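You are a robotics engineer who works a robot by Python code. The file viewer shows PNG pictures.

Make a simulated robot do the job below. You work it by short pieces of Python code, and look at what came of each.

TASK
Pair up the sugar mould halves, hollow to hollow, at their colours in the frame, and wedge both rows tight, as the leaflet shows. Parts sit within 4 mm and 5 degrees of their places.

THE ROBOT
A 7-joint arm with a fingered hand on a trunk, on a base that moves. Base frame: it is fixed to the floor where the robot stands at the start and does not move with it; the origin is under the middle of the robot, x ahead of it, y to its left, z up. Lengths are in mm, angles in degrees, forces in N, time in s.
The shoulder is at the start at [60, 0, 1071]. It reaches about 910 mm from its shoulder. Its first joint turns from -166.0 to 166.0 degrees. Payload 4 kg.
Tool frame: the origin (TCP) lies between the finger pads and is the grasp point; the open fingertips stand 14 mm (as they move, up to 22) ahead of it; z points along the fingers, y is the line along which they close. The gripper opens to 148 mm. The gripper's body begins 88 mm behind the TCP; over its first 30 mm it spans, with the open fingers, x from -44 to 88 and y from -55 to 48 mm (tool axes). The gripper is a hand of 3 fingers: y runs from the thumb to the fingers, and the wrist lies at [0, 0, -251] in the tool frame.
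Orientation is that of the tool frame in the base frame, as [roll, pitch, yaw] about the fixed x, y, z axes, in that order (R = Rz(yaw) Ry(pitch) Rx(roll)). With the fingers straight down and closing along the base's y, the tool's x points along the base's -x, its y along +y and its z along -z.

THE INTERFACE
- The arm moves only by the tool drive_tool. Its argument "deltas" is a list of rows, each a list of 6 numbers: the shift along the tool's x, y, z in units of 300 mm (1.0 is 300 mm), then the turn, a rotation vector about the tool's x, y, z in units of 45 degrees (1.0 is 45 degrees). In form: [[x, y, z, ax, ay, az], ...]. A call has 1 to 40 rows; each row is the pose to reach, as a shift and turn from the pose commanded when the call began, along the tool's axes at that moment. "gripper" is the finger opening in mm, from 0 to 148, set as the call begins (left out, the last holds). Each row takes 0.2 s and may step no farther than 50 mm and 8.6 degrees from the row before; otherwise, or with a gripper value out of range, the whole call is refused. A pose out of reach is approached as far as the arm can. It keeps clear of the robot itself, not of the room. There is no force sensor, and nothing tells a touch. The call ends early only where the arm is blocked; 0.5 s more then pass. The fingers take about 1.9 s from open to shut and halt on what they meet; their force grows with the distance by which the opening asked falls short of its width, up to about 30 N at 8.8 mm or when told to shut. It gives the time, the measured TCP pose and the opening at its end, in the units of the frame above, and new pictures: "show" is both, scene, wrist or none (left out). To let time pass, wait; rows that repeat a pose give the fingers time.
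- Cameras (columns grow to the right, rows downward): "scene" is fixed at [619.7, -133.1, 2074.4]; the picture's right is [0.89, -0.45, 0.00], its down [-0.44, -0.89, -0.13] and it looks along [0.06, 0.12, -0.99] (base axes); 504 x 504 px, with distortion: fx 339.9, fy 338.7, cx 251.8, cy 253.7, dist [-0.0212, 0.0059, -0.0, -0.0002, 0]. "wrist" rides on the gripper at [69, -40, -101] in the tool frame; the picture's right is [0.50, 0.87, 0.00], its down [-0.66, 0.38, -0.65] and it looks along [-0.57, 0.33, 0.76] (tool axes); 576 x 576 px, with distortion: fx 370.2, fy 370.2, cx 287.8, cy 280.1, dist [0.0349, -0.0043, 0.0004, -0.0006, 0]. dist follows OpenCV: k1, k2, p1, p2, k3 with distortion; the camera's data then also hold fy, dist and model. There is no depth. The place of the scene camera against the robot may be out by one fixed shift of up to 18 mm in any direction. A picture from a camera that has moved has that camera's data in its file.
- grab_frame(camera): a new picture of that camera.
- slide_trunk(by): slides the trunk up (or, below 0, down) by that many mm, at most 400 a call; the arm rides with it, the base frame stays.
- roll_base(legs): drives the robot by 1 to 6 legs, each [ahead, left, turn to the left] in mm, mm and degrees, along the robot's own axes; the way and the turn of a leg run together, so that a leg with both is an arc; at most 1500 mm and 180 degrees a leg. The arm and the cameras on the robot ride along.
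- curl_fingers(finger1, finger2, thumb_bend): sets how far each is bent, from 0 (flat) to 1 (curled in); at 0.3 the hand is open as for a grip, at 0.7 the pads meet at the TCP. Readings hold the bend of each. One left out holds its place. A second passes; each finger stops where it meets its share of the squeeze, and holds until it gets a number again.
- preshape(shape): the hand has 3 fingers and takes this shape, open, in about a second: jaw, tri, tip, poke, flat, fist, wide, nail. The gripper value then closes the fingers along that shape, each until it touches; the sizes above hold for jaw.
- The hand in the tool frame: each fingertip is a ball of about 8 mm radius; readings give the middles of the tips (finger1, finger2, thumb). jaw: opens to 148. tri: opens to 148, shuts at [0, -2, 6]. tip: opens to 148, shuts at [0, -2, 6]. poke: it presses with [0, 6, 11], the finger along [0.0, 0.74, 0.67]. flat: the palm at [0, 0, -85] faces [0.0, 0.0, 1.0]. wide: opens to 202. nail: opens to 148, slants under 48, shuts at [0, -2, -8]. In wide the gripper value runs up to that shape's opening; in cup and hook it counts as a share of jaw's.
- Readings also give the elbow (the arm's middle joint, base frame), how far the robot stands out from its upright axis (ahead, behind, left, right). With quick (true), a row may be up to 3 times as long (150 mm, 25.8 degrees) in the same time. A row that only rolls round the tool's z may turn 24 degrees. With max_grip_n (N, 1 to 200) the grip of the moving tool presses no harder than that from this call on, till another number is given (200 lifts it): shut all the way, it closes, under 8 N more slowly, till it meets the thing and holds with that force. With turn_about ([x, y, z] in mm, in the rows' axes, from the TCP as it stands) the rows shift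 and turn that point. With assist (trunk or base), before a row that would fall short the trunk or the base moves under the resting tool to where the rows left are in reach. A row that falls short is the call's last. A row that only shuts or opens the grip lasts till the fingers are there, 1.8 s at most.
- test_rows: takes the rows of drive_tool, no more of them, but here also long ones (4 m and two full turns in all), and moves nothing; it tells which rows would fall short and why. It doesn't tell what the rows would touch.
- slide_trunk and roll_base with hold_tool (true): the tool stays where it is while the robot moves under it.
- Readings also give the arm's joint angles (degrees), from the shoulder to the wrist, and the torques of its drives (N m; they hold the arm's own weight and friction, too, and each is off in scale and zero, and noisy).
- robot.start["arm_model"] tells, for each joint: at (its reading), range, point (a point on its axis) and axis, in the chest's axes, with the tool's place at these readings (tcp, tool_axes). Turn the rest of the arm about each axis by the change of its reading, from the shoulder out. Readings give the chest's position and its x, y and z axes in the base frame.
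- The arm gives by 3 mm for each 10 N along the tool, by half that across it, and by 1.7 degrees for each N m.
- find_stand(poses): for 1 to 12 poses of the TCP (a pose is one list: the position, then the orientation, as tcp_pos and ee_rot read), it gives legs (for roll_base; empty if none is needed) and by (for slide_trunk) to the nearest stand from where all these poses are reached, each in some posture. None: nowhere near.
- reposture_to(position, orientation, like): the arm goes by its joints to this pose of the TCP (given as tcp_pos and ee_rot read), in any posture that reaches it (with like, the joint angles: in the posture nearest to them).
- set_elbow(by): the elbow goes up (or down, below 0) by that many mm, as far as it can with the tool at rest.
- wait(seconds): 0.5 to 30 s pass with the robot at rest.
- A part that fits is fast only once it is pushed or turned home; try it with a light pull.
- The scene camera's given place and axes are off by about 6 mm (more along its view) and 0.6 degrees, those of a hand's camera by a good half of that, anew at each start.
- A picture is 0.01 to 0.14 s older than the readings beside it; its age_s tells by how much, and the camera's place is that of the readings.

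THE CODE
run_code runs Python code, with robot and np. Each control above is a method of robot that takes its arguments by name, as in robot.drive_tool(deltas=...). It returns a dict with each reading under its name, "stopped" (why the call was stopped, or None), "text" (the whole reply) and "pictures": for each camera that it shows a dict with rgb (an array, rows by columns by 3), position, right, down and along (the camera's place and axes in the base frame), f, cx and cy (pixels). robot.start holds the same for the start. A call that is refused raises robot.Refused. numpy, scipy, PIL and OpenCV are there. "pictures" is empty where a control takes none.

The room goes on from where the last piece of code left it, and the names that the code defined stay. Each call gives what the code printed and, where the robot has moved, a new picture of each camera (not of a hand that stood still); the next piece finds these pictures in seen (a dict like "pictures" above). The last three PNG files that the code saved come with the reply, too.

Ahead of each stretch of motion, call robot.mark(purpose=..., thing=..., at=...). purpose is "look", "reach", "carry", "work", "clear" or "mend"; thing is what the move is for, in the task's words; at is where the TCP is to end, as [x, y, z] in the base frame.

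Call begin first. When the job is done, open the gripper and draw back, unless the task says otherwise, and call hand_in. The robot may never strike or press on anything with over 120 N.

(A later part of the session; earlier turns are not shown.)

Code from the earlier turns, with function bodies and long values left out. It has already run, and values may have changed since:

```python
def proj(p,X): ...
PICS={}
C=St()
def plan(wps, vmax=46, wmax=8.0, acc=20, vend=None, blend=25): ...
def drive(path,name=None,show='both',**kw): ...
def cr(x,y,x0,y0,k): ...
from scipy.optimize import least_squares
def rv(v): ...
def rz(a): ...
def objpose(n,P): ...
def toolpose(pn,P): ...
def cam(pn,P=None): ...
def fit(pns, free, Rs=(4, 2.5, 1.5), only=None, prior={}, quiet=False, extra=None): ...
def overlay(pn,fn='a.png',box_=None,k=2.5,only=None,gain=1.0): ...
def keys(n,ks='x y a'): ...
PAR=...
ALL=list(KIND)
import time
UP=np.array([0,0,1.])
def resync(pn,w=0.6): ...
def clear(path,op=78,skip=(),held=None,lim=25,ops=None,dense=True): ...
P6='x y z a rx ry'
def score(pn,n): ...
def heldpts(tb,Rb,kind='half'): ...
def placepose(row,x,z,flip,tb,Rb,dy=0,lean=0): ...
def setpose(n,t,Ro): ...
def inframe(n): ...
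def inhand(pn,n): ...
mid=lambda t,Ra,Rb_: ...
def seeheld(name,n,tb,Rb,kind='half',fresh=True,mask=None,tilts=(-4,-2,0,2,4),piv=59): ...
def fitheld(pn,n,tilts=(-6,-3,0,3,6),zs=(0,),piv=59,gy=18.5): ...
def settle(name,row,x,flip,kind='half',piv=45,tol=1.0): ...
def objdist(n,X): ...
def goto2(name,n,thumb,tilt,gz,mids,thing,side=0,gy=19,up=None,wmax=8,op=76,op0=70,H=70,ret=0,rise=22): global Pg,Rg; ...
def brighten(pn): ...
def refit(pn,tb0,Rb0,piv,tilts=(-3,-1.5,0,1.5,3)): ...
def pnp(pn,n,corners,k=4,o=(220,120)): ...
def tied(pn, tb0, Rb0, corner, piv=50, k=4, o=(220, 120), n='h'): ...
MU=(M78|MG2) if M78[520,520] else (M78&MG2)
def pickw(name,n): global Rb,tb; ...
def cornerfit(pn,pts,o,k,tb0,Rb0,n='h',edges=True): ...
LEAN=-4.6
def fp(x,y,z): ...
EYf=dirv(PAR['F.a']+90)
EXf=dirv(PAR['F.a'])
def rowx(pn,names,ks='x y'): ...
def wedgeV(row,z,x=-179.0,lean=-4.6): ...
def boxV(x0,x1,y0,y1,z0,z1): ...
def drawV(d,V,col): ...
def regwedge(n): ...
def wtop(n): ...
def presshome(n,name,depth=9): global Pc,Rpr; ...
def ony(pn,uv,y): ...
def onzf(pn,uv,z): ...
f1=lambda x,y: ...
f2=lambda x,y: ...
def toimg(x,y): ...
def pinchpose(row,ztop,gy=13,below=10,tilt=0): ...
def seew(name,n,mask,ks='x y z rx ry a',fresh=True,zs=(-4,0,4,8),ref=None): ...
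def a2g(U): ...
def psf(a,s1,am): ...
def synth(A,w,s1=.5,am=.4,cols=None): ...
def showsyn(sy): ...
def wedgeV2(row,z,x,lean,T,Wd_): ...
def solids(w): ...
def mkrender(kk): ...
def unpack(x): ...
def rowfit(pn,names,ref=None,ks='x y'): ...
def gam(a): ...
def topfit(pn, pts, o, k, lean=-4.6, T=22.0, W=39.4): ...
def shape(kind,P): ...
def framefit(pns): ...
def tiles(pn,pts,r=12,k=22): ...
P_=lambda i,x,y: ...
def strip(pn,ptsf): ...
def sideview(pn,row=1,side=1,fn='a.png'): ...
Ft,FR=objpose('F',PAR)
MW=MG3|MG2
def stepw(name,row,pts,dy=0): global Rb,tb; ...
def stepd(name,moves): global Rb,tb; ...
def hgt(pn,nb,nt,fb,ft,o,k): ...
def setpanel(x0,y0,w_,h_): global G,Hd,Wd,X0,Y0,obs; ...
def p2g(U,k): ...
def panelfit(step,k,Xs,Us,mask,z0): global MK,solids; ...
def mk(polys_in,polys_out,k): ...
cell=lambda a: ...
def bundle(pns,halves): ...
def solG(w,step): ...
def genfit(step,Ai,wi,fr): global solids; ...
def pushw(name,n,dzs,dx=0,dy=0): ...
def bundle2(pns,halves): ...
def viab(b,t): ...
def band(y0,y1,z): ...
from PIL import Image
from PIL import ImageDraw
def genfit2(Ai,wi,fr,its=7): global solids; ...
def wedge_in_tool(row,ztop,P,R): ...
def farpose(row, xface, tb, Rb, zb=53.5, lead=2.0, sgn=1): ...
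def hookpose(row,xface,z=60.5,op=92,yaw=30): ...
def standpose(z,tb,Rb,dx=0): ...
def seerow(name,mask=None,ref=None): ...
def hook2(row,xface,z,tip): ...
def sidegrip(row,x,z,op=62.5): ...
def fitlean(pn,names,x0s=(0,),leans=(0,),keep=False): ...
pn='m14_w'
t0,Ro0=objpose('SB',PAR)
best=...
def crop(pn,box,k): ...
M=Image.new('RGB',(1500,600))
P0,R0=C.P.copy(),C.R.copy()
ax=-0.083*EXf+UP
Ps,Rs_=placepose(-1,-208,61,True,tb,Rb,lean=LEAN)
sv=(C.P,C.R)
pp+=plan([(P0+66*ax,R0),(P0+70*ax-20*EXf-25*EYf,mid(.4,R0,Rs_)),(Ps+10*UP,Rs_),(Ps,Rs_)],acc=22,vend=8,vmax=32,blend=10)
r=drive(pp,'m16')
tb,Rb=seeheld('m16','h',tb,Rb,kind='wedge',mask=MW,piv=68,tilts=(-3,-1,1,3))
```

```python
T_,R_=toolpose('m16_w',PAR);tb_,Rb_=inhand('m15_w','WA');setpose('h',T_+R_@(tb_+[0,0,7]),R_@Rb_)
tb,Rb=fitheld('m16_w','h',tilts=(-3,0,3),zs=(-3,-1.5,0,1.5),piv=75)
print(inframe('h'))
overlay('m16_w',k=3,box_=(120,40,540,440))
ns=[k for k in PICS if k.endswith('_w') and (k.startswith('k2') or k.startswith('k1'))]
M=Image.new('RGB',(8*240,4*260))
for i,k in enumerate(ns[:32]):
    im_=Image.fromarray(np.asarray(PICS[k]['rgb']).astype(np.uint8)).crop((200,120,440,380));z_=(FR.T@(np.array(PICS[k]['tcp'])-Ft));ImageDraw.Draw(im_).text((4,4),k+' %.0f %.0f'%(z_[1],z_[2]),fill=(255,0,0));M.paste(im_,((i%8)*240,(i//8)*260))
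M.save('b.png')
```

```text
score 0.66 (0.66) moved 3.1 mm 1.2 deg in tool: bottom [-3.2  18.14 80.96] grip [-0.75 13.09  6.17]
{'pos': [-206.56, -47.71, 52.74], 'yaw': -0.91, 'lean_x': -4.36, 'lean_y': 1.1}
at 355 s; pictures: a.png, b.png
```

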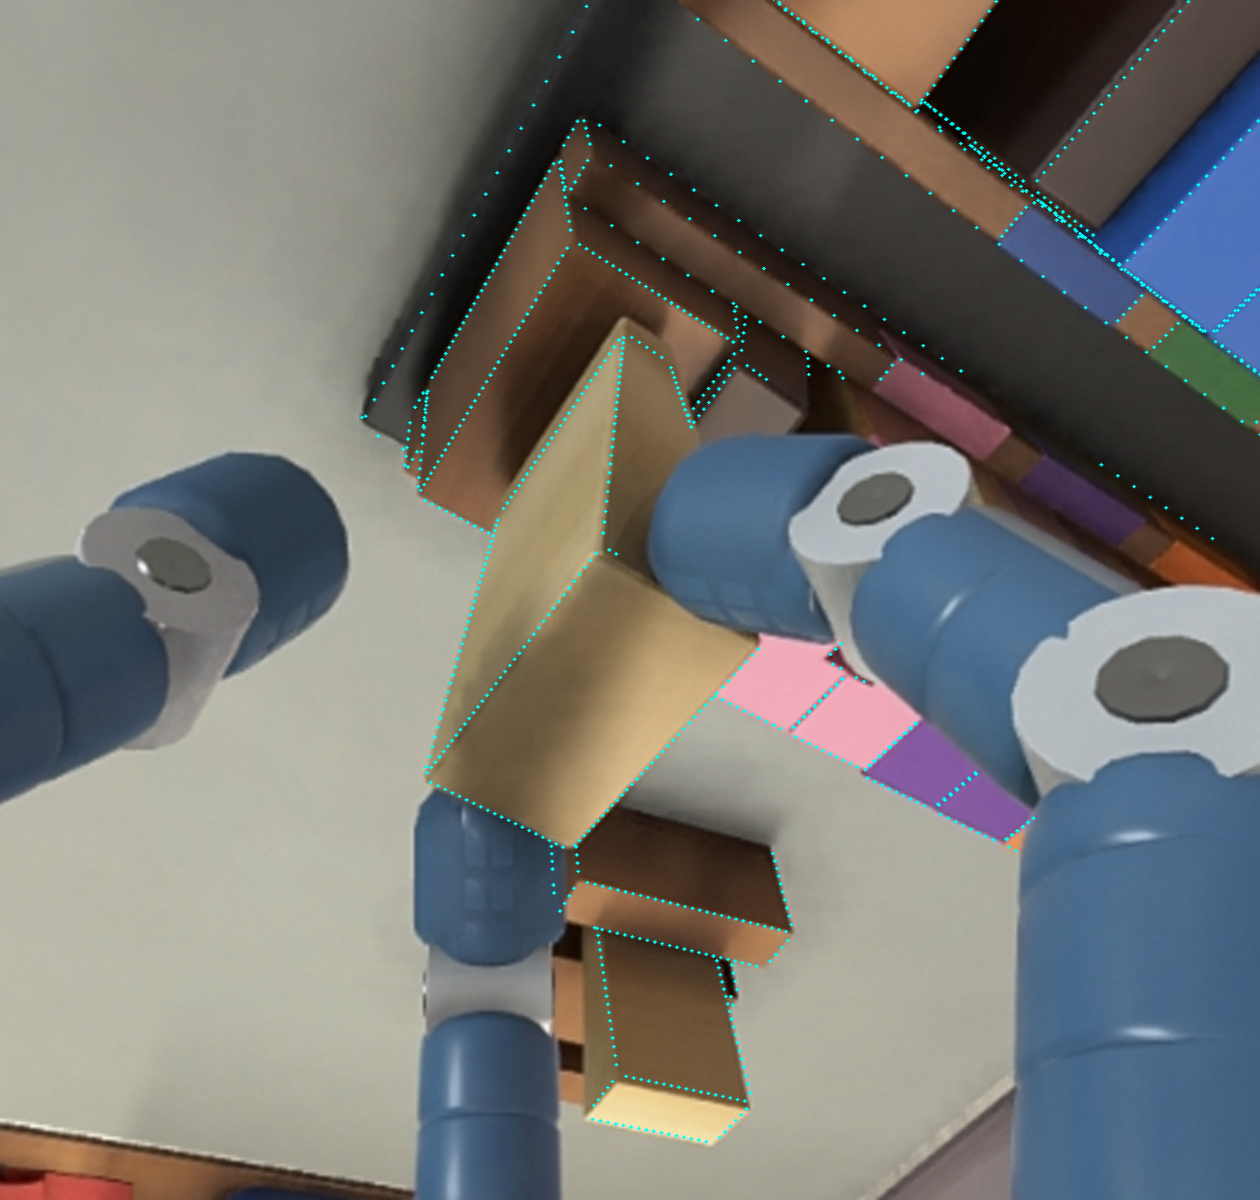

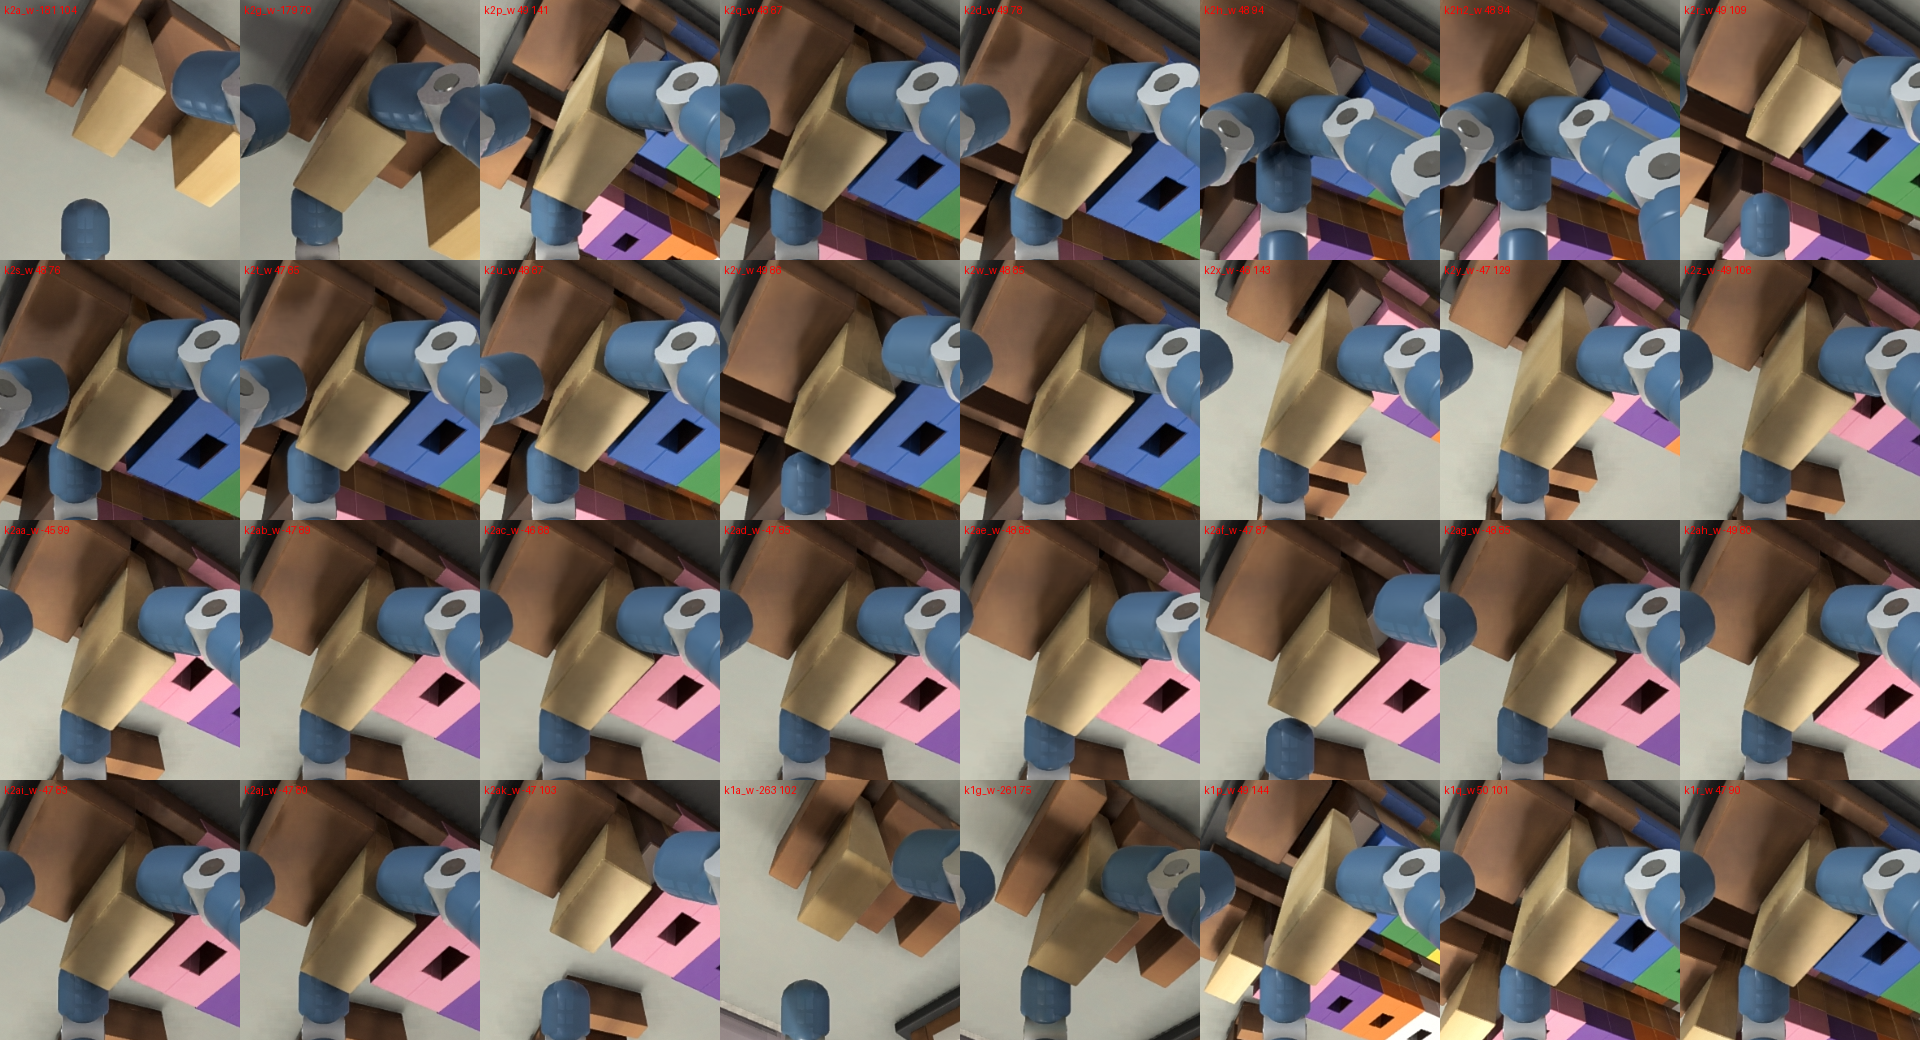

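```python
def fitheld2(pn,n,tilts=(-2,0,2),rolls=(-2,0,2),zs=(0,),piv=72):
    t0,Ro0=objpose(n,PAR);best=None;g=t0+Ro0@[0,0,piv]
    for d in tilts:
      for e_ in rolls:
        for dz in zs:
            R2=Ro0@rv([e_,d,0]);setpose(n,g-R2@[0,0,piv]+dz*UP,R2)
            try: fit([pn],keys(n,P6),Rs=(4,2.5,1.5,1.5),only=[n],quiet=True);s=score(pn,n)
            except Exception: continue
            if best is None or s>best[0]: best=(s,objpose(n,PAR))
    setpose(n,*best[1]);print('score %.2f'%best[0],inframe(n),'top',FR.T@(wtop(n)-Ft));return inhand(pn,n)
tb,Rb=fitheld2('m16_w','h',tilts=(-1,0,1),rolls=(-3,-1.5,1.5,3));print(tb)
overlay('m16_w',k=4,box_=(200,100,460,380))
```

```text
score 0.68 {'pos': [-206.43, -48.4, 52.56], 'yaw': -1.07, 'lean_x': -4.38, 'lean_y': 1.56} top [-212.55  -46.22  132.29]
[-3.9  18.26 81.13]
at 355 s; pictures: a.png
```

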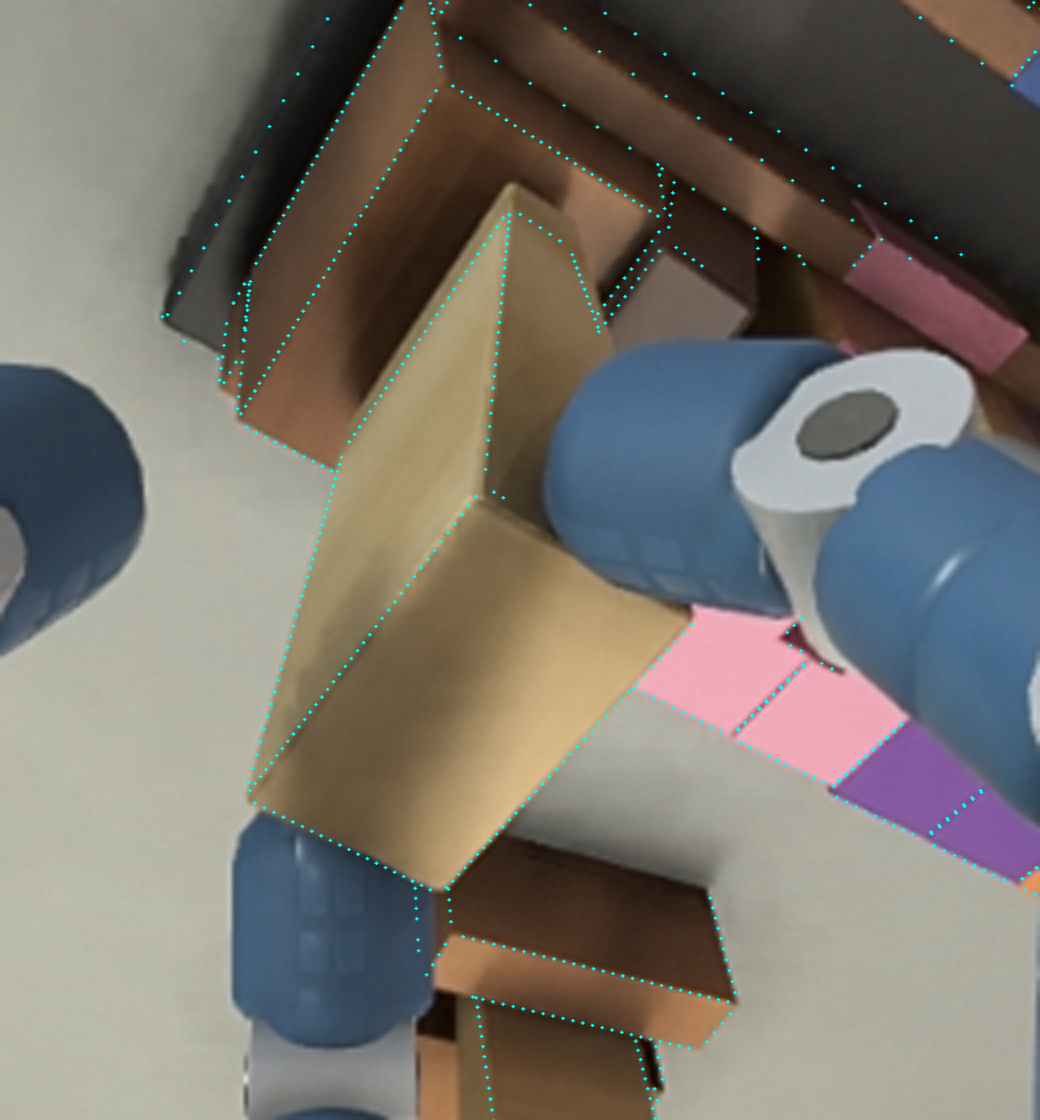

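```python
def wedgepnp(pn,n,pts,o,k):
    # pts: dict (sx,sy,top) -> crop pixel; sx=+1 towards the moulds, sy=+1 towards frame +y
    c=cam(pn);V=np.array([[sx*((PAR['wT'] if tp else PAR['wB'])/2-0.1),sy*(PAR['wW']/2-0.1),80*tp] for sx,sy,tp in pts]);m=np.array([cr(x,y,o[0],o[1],k) for x,y in pts.values()])
    d=inframe(n);f=lambda x:(proj(c,((V@rv(x[3:]).T+x[:3])@FR.T+Ft))-m).ravel()
    s=least_squares(f,d['pos']+[0,-4.6,0]);setpose(n,Ft+FR@s.x[:3],FR@rv(s.x[3:])@rz(180));print(s.fun.round(1),inframe(n),'top',FR.T@(wtop(n)-Ft))
wedgepnp('m16_w','h',{(-1,1,0):(513,183),(1,1,0):(566,213),(-1,1,1):(480,496),(1,1,1):(694,615),(-1,-1,1):(248,799),(1,-1,1):(441,892)},(200,100),4)
fit(['m16_w'],keys('h',P6),Rs=(1.5,1.5),only=['h'],quiet=True);print(score('m16_w','h'),inframe('h'))
tb,Rb=inhand('m16_w','h');print(tb)
overlay('m16_w',k=4,box_=(200,100,460,380))
```

```text
[-1.  -0.9  0.8  1.2 -0.5 -0.   0.7  0.5 -0.4  0.   0.4 -0.9] {'pos': [-208.5, -45.1, 52.9], 'yaw': -0.01, 'lean_x': -3.01, 'lean_y': -0.79} top [-212.7   -46.2   132.78]
0.6465089601120766 {'pos': [-208.27, -44.88, 53.36], 'yaw': -0.23, 'lean_x': -3.34, 'lean_y': -0.68}
[-0.34 16.47 80.35]
at 355 s; pictures: a.png
```

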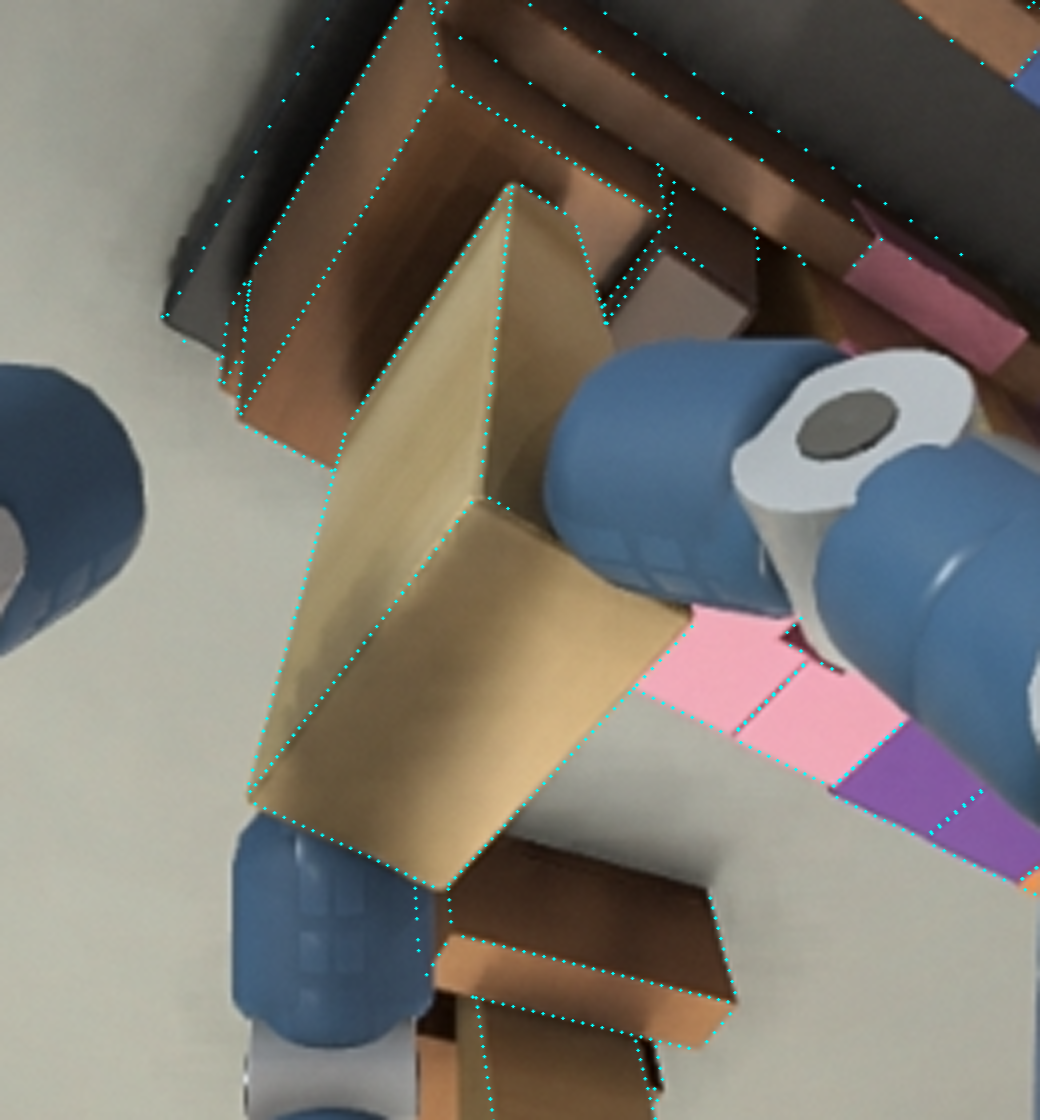

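```python
pp=[placepose(-1,x,53.6,True,tb,Rb,lean=LEAN) for x in(-204,-199,-195,-191,-187.5,-185.2)]
r=drive(pp,'m17');print(r['fingertips'],r['joint torques']);time.sleep(0.5)
t,Ro=objpose('SB',PAR);setpose('SB',Ft+FR@[-170.5,-46.5,0],FR)
tb,Rb=seeheld('m17','h',tb,Rb,kind='wedge',mask=MW,piv=75,tilts=(-1,0,1));resync('m17_w',1.0)
overlay('m17_w',k=4,box_=(200,100,500,380))
```

```text
t 356.8 tcp [714.1, 85.1, 979.0] err [0.2  0.16 1.04] [0.47, -0.18, 0.21] open 39.4 q [-19.5, 25.2, -8.8, 110.7, 5.3, 42.7, 16.7] chest [222.5, 40.5, 1146.1]
[[25.0, 13.9, 6.3], [-24.5, 14.3, 6.0], [0.2, -27.7, 6.4]] [-0.3, -14.46, -0.19, -5.11, 0.01, 0.0, 0.0]
m17_w 1235 med 0.30 | 
score 0.70 (0.70) moved 0.5 mm 0.9 deg in tool: bottom [-1.03 16.86 80.21] grip [-0.18 13.18  5.3 ]
{'x': -0.66, 'y': -0.28, 'z': -0.3, 'rx': -0.12, 'ry': 0.0, 'rz': -0.07} {'pos': [-185.11, -47.31, 54.52], 'yaw': -0.6, 'lean_x': -4.64, 'lean_y': 0.18}
cmd error [-0.46 -0.12  0.75] [0.35, -0.18, 0.14]
at 357 s; pictures: scene, wrist, a.png
```

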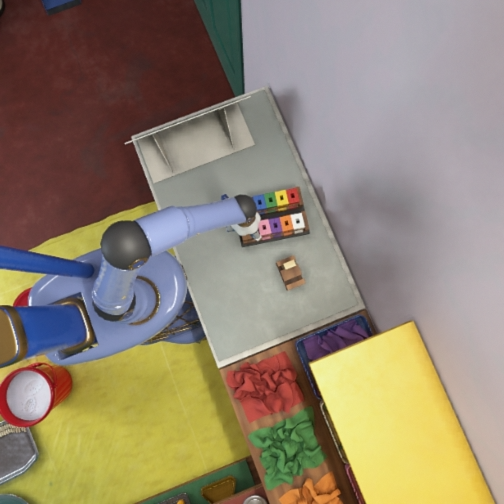

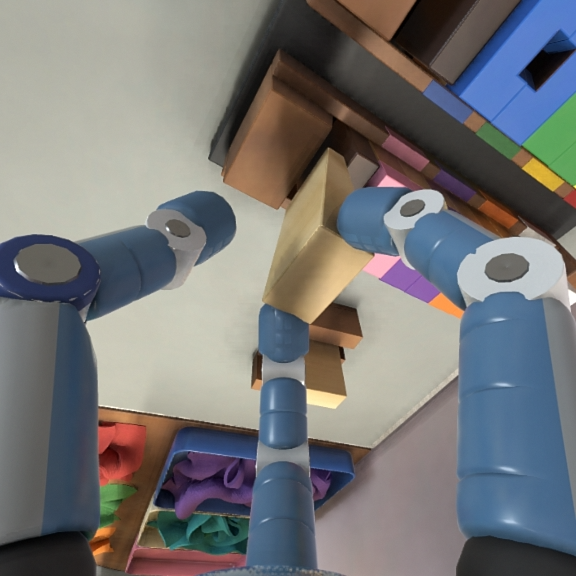

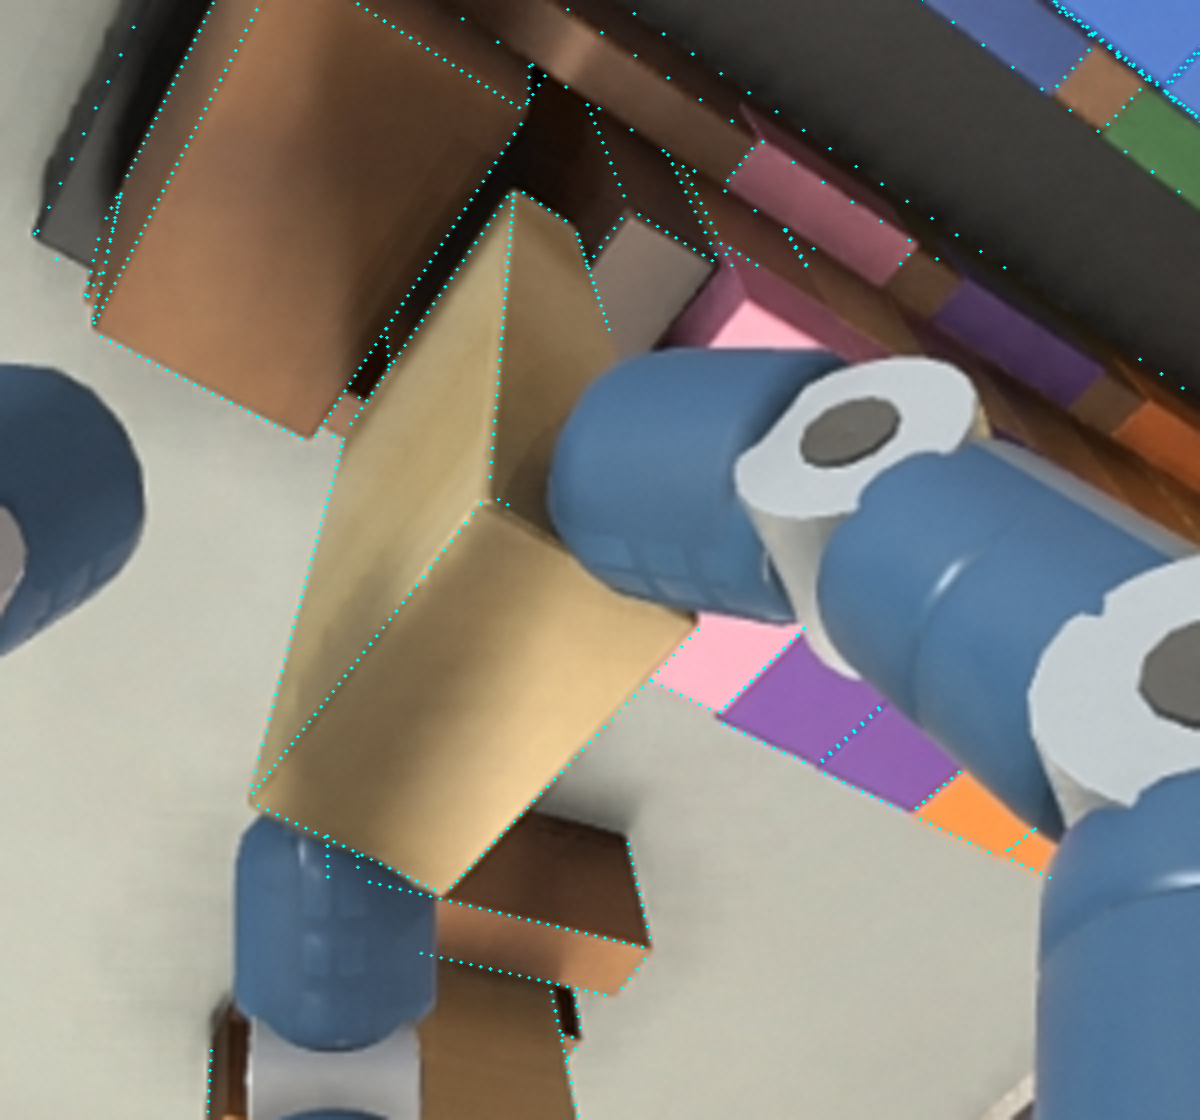

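```python
def xs_(z): return -179.1-0.165*(z-5.5)
pts=[(-184.6,50),(-184,44),(-183.2,36),(-182.7,29),(xs_(24.5),24.5),(xs_(21),21)]
r=drive([placepose(-1,x,z,True,tb,Rb,lean=LEAN) for x,z in pts],'m18');print(r['fingertips'],r['joint torques']);time.sleep(0.5)
tb,Rb=seeheld('m18','h',tb,Rb,kind='wedge',mask=MW,piv=75,tilts=(-1,0,1));print('top',FR.T@(wtop('h')-Ft))
T_,R_=toolpose('m18_w',PAR);print('err',FR.T@(T_-C.P))
overlay('m18_w',k=4,box_=(200,100,500,380))
```

```text
t 358.5 tcp [717.1, 84.7, 945.9] err [0.29 0.87 0.71] [-0.19, 0.14, -0.14] open 39.4 q [-18.6, 29.4, -8.0, 111.1, 6.1, 38.1, 15.5] chest [222.5, 40.4, 1146.1]
[[25.0, 13.9, 6.3], [-24.5, 14.3, 6.0], [0.2, -27.7, 6.4]] [-0.36, -14.5, 0.01, -4.26, 0.04, 0.17, -0.03]
m18_w 1103 med 0.30 | 
score 0.67 (0.67) moved 0.5 mm 0.4 deg in tool: bottom [-1.11 16.99 80.19] grip [-0.71 13.14  5.29]
{'x': -0.1, 'y': -0.42, 'z': -0.42, 'rx': 0.02, 'ry': -0.21, 'rz': -0.05} {'pos': [-181.3, -46.83, 21.36], 'yaw': -0.28, 'lean_x': -4.83, 'lean_y': -0.19}
top [-188.05  -47.09  101.07]
err [0.06 0.49 0.29]
at 358 s; pictures: scene, wrist, a.png
```

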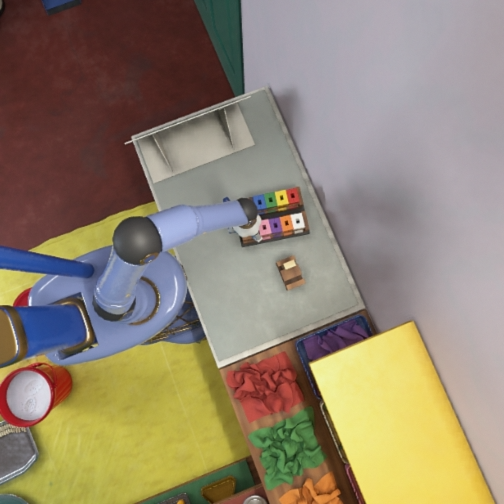

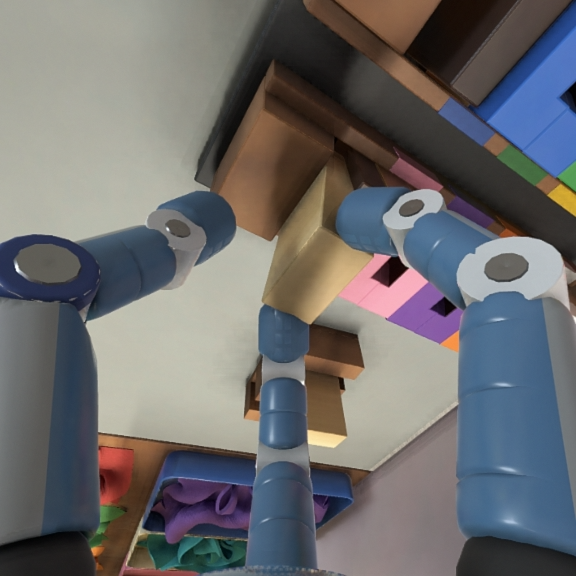

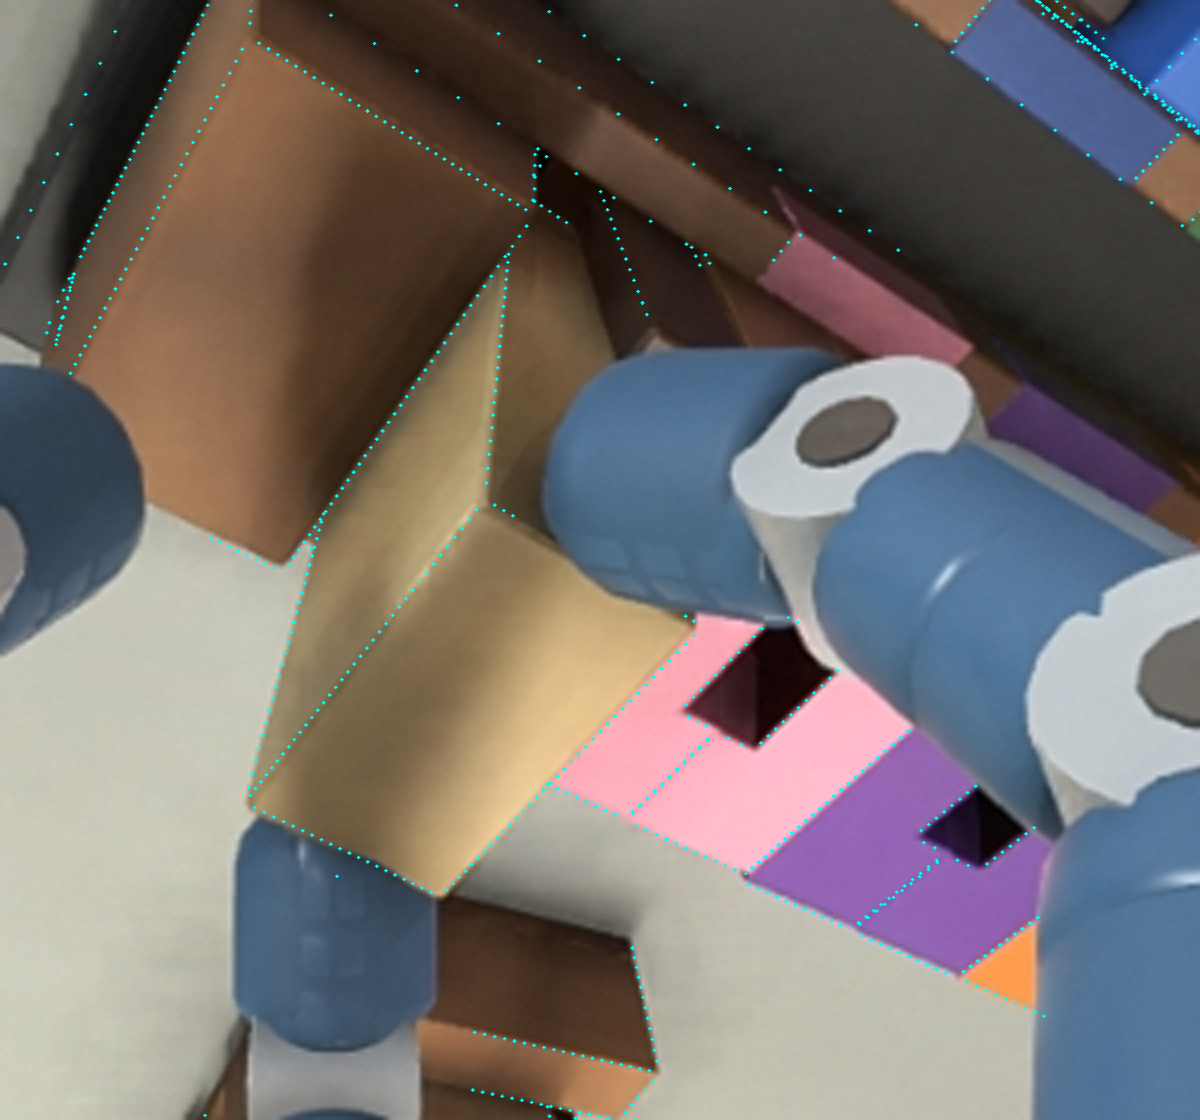

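```python
P0,R0=C.P.copy(),C.R.copy()
r=drive([(P0-d*UP+0.175*d*EXf,R0) for d in(1.8,3.5,5.0)],'m19');print(r['fingertips'],r['joint torques']);time.sleep(0.5)
for n in ['SB']+['B%d'%i for i in range(8)]:
    t,Ro=objpose(n,PAR);setpose(n,t+(1.1 if n!='SB' else 1.9)*EXf,Ro)
tb,Rb=seeheld('m19','h',tb,Rb,kind='wedge',mask=MW,piv=75,tilts=(-1,0,1));print('top',FR.T@(wtop('h')-Ft))
T_,R_=toolpose('m19_w',PAR);print('err',FR.T@(T_-C.P))
overlay('m19_w',k=4,box_=(200,100,500,380));Image.open('a.png').save('b.png')
fitlean('m19_w',['B7','B6','B5'],x0s=(-0.7,0,0.7),leans=(0,))
```

```text
t 359.6 tcp [718.2, 85.0, 940.2] err [0.55 1.41 0.01] [-0.19, 0.14, -0.14] open 39.0 q [-18.5, 30.1, -7.9, 111.1, 6.2, 37.5, 15.4] chest [222.6, 40.5, 1146.1]
[[25.0, 13.9, 6.3], [-24.5, 14.3, 6.0], [0.2, -27.7, 6.4]] [-0.27, -14.37, 0.12, -4.34, 0.02, 0.22, -0.05]
m19_w 1018 med 0.26 | 
score 0.67 (0.67) moved 0.2 mm 0.4 deg in tool: bottom [-0.62 16.94 80.33] grip [-0.71 13.29  5.42]
{'x': -0.37, 'y': -0.6, 'z': 0.21, 'rx': 0.03, 'ry': -0.18, 'rz': -0.04} {'pos': [-180.64, -46.0, 16.13], 'yaw': -0.34, 'lean_x': -4.63, 'lean_y': -0.55}
top [-187.11  -46.77   95.87]
err [-0.04  0.83  0.22]
B7 (0.81, {'pos': [-149.56, -45.73, 0.2], 'yaw': 0.91, 'lean_x': -1.78, 'lean_y': -0.2})
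B6 (0.94, {'pos': [-130.9, -45.74, 0.2], 'yaw': 1.02, 'lean_x': -0.75, 'lean_y': -0.51})
B5 (0.82, {'pos': [-111.39, -46.93, 0.2], 'yaw': 0.61, 'lean_x': -0.28, 'lean_y': -0.17})
at 360 s; pictures: scene, wrist, b.png, a.png
```

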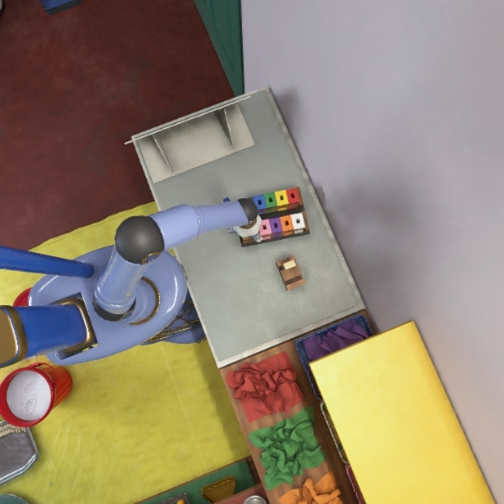

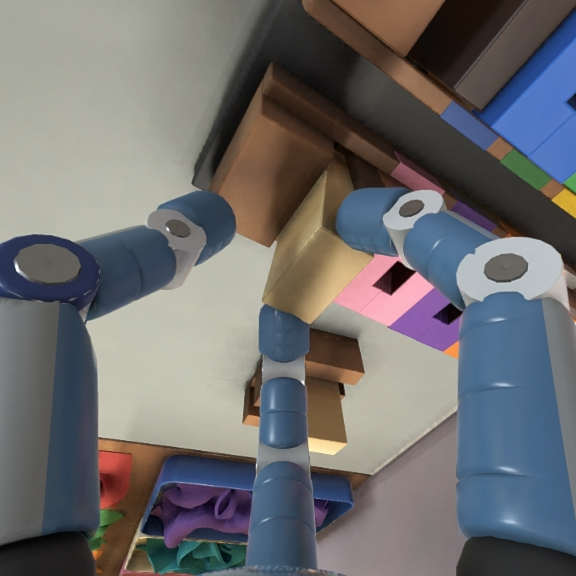

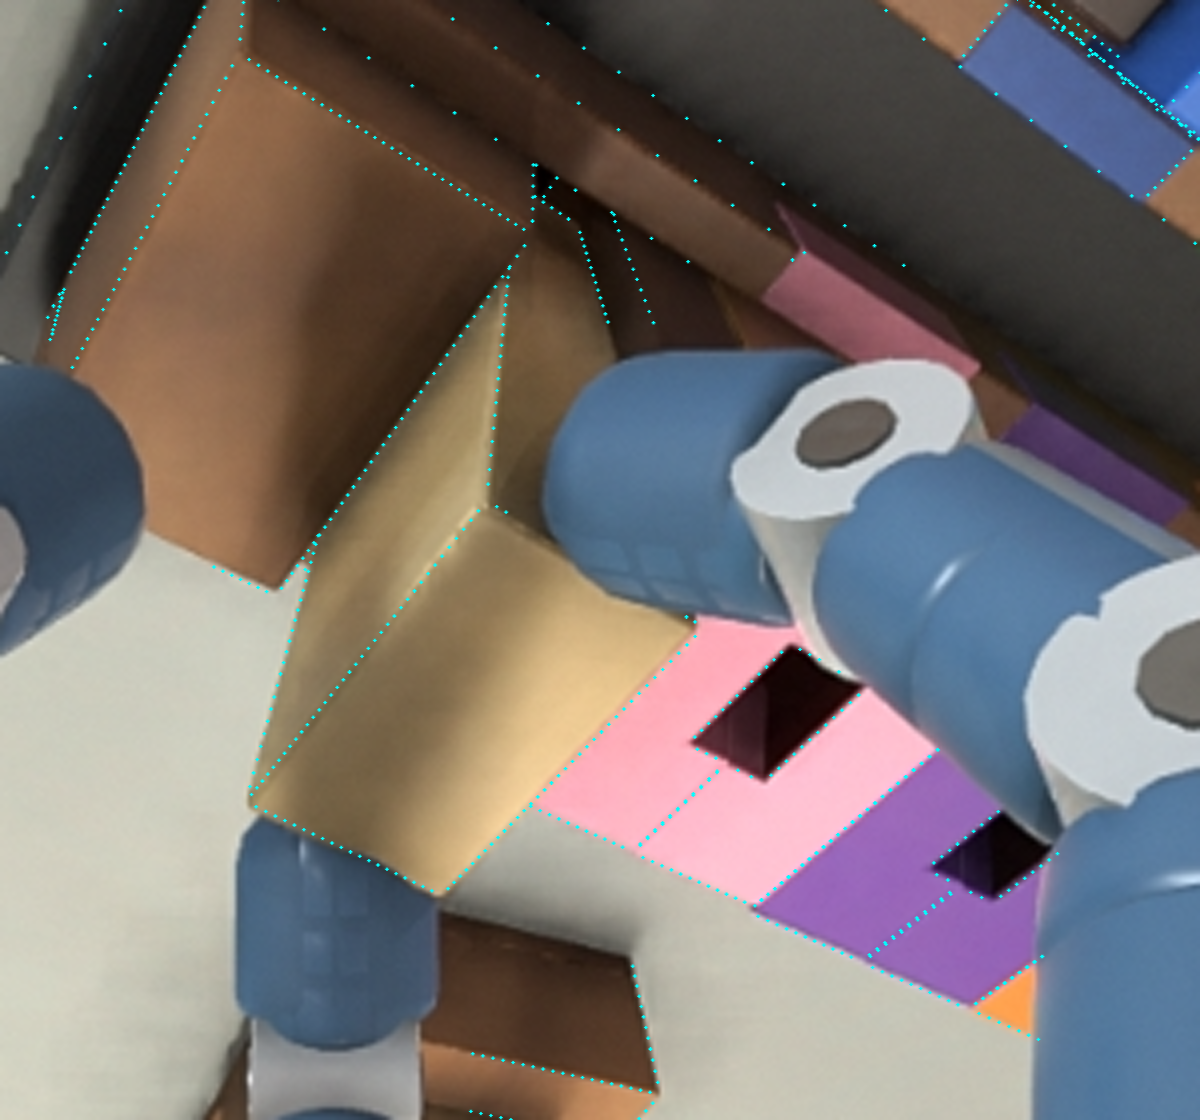

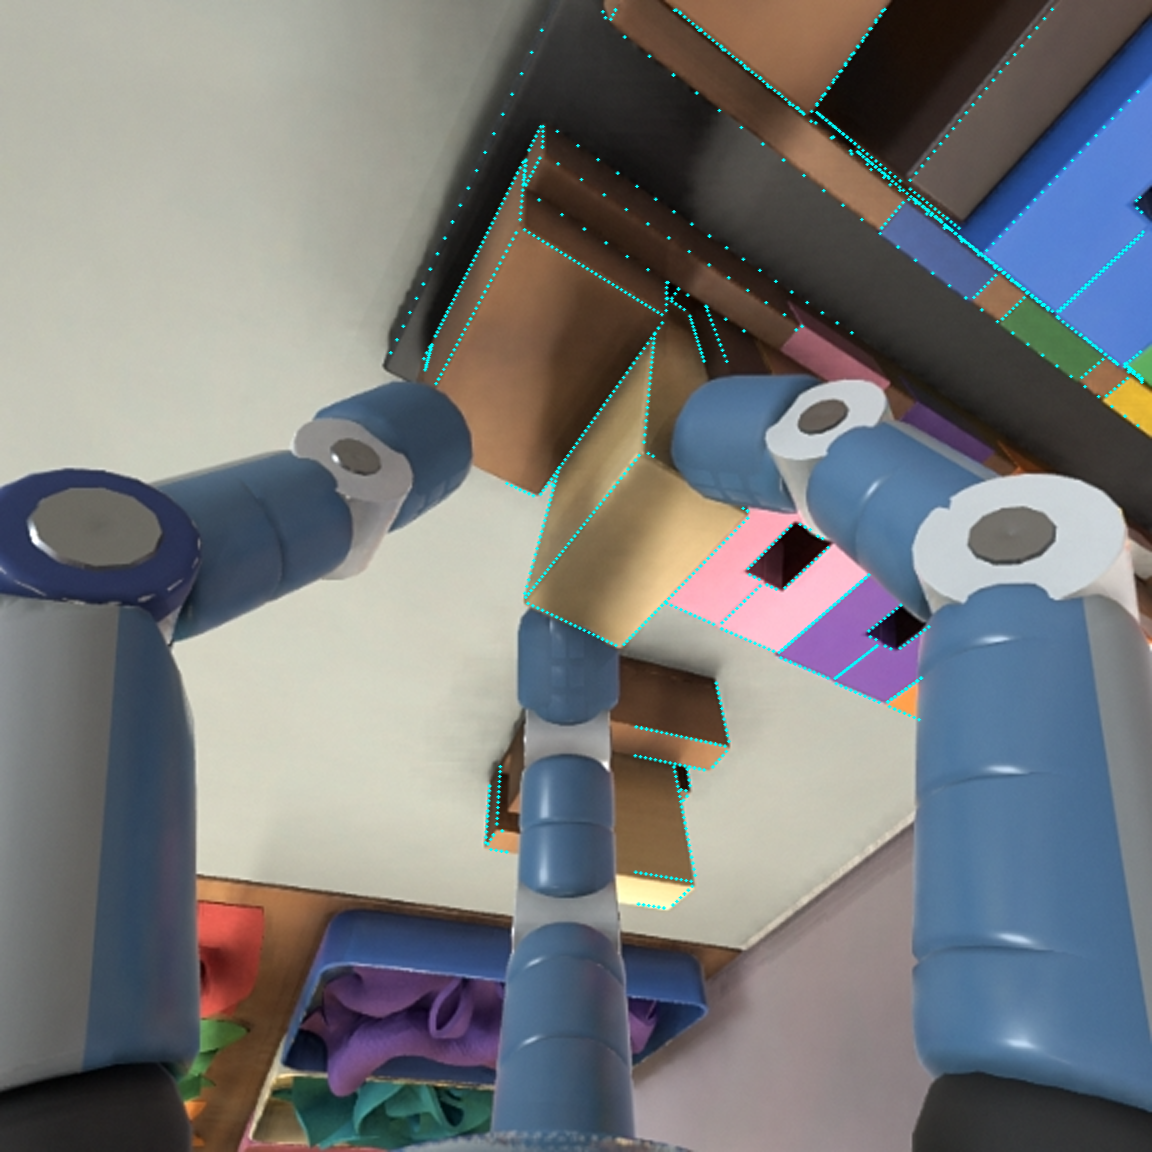

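```python
P0,R0=C.P.copy(),C.R.copy()
r=drive([(P0-d*UP+0.165*d*EXf-0.15*d*EYf,R0) for d in(1.2,2.4)],'m20');print(r['fingertips'],r['joint torques']);time.sleep(0.4)
for n in ['SB']+['B%d'%i for i in range(8)]:
    t,Ro=objpose(n,PAR);setpose(n,t+0.4*EXf,Ro)
tb,Rb=seeheld('m20','h',tb,Rb,kind='wedge',mask=MW,piv=75,tilts=(-1,0,1));print('top',FR.T@(wtop('h')-Ft))
regwedge('WA')
P0=C.P.copy()
r=drive([(P0-0.6*EXf,R0),(P0-1.2*EXf+0.3*UP,R0),(P0-1.2*EXf+4*UP,R0),(P0-0.5*EXf+12*UP,R0),(P0+4*EXf+18*UP,R0)],'m21',gripper=58);print(r['fingertips'],r['joint torques']);time.sleep(0.5)
seew('m21','WA',MU,zs=(0,-2,-4,-7));print('top',FR.T@(wtop('WA')-Ft));resync('m21_w',1.0)
overlay('m21_w',k=4,box_=(200,100,500,380))
```

```text
t 360.5 tcp [719.5, 83.9, 937.9] err [1.56 0.76 0.11] [-0.19, 0.14, -0.14] open 39.0 q [-18.4, 30.5, -7.8, 111.0, 6.3, 37.1, 15.3] chest [222.5, 40.5, 1146.1]
[[25.0, 13.9, 6.3], [-24.5, 14.3, 6.0], [0.2, -27.7, 6.4]] [-0.28, -14.79, -0.04, -4.43, 0.04, 0.16, -0.04]
m20_w 996 med 0.26 | 
score 0.66 (0.66) moved 0.2 mm 0.3 deg in tool: bottom [-0.89 16.85 80.2 ] grip [-0.55 13.19  5.29]
{'x': -1.1, 'y': 0.35, 'z': -0.28, 'rx': 0.01, 'ry': -0.13, 'rz': -0.01} {'pos': [-180.19, -46.29, 13.44], 'yaw': -0.26, 'lean_x': -4.61, 'lean_y': -0.2}
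top [-186.63  -46.57   93.18]
t 362.6 tcp [721.9, 82.9, 956.5] err [0.11 0.84 0.71] [-0.19, 0.14, -0.04] open 55.2 q [-18.4, 28.8, -8.2, 109.8, 5.8, 40.1, 15.4] chest [222.5, 40.5, 1146.1]
[[27.8, 17.7, 6.4], [-29.1, 19.9, 5.9], [0.7, -36.9, 6.3]] [-0.24, -14.17, -0.06, -4.95, 0.02, 0.0, -0.01]
WA 0.68 {'pos': [-178.23, -46.99, 4.99], 'yaw': -1.04, 'lean_x': -5.16, 'lean_y': -2.53} top 84.58 seen tcp [721.62  82.77 955.3 ] cmd [721.79  82.06 955.79]
top [-185.44  -50.52   84.58]
cmd error [-0.17  0.7  -0.49] [-0.19, -0.1, -0.18]
at 363 s; pictures: scene, wrist, a.png
```

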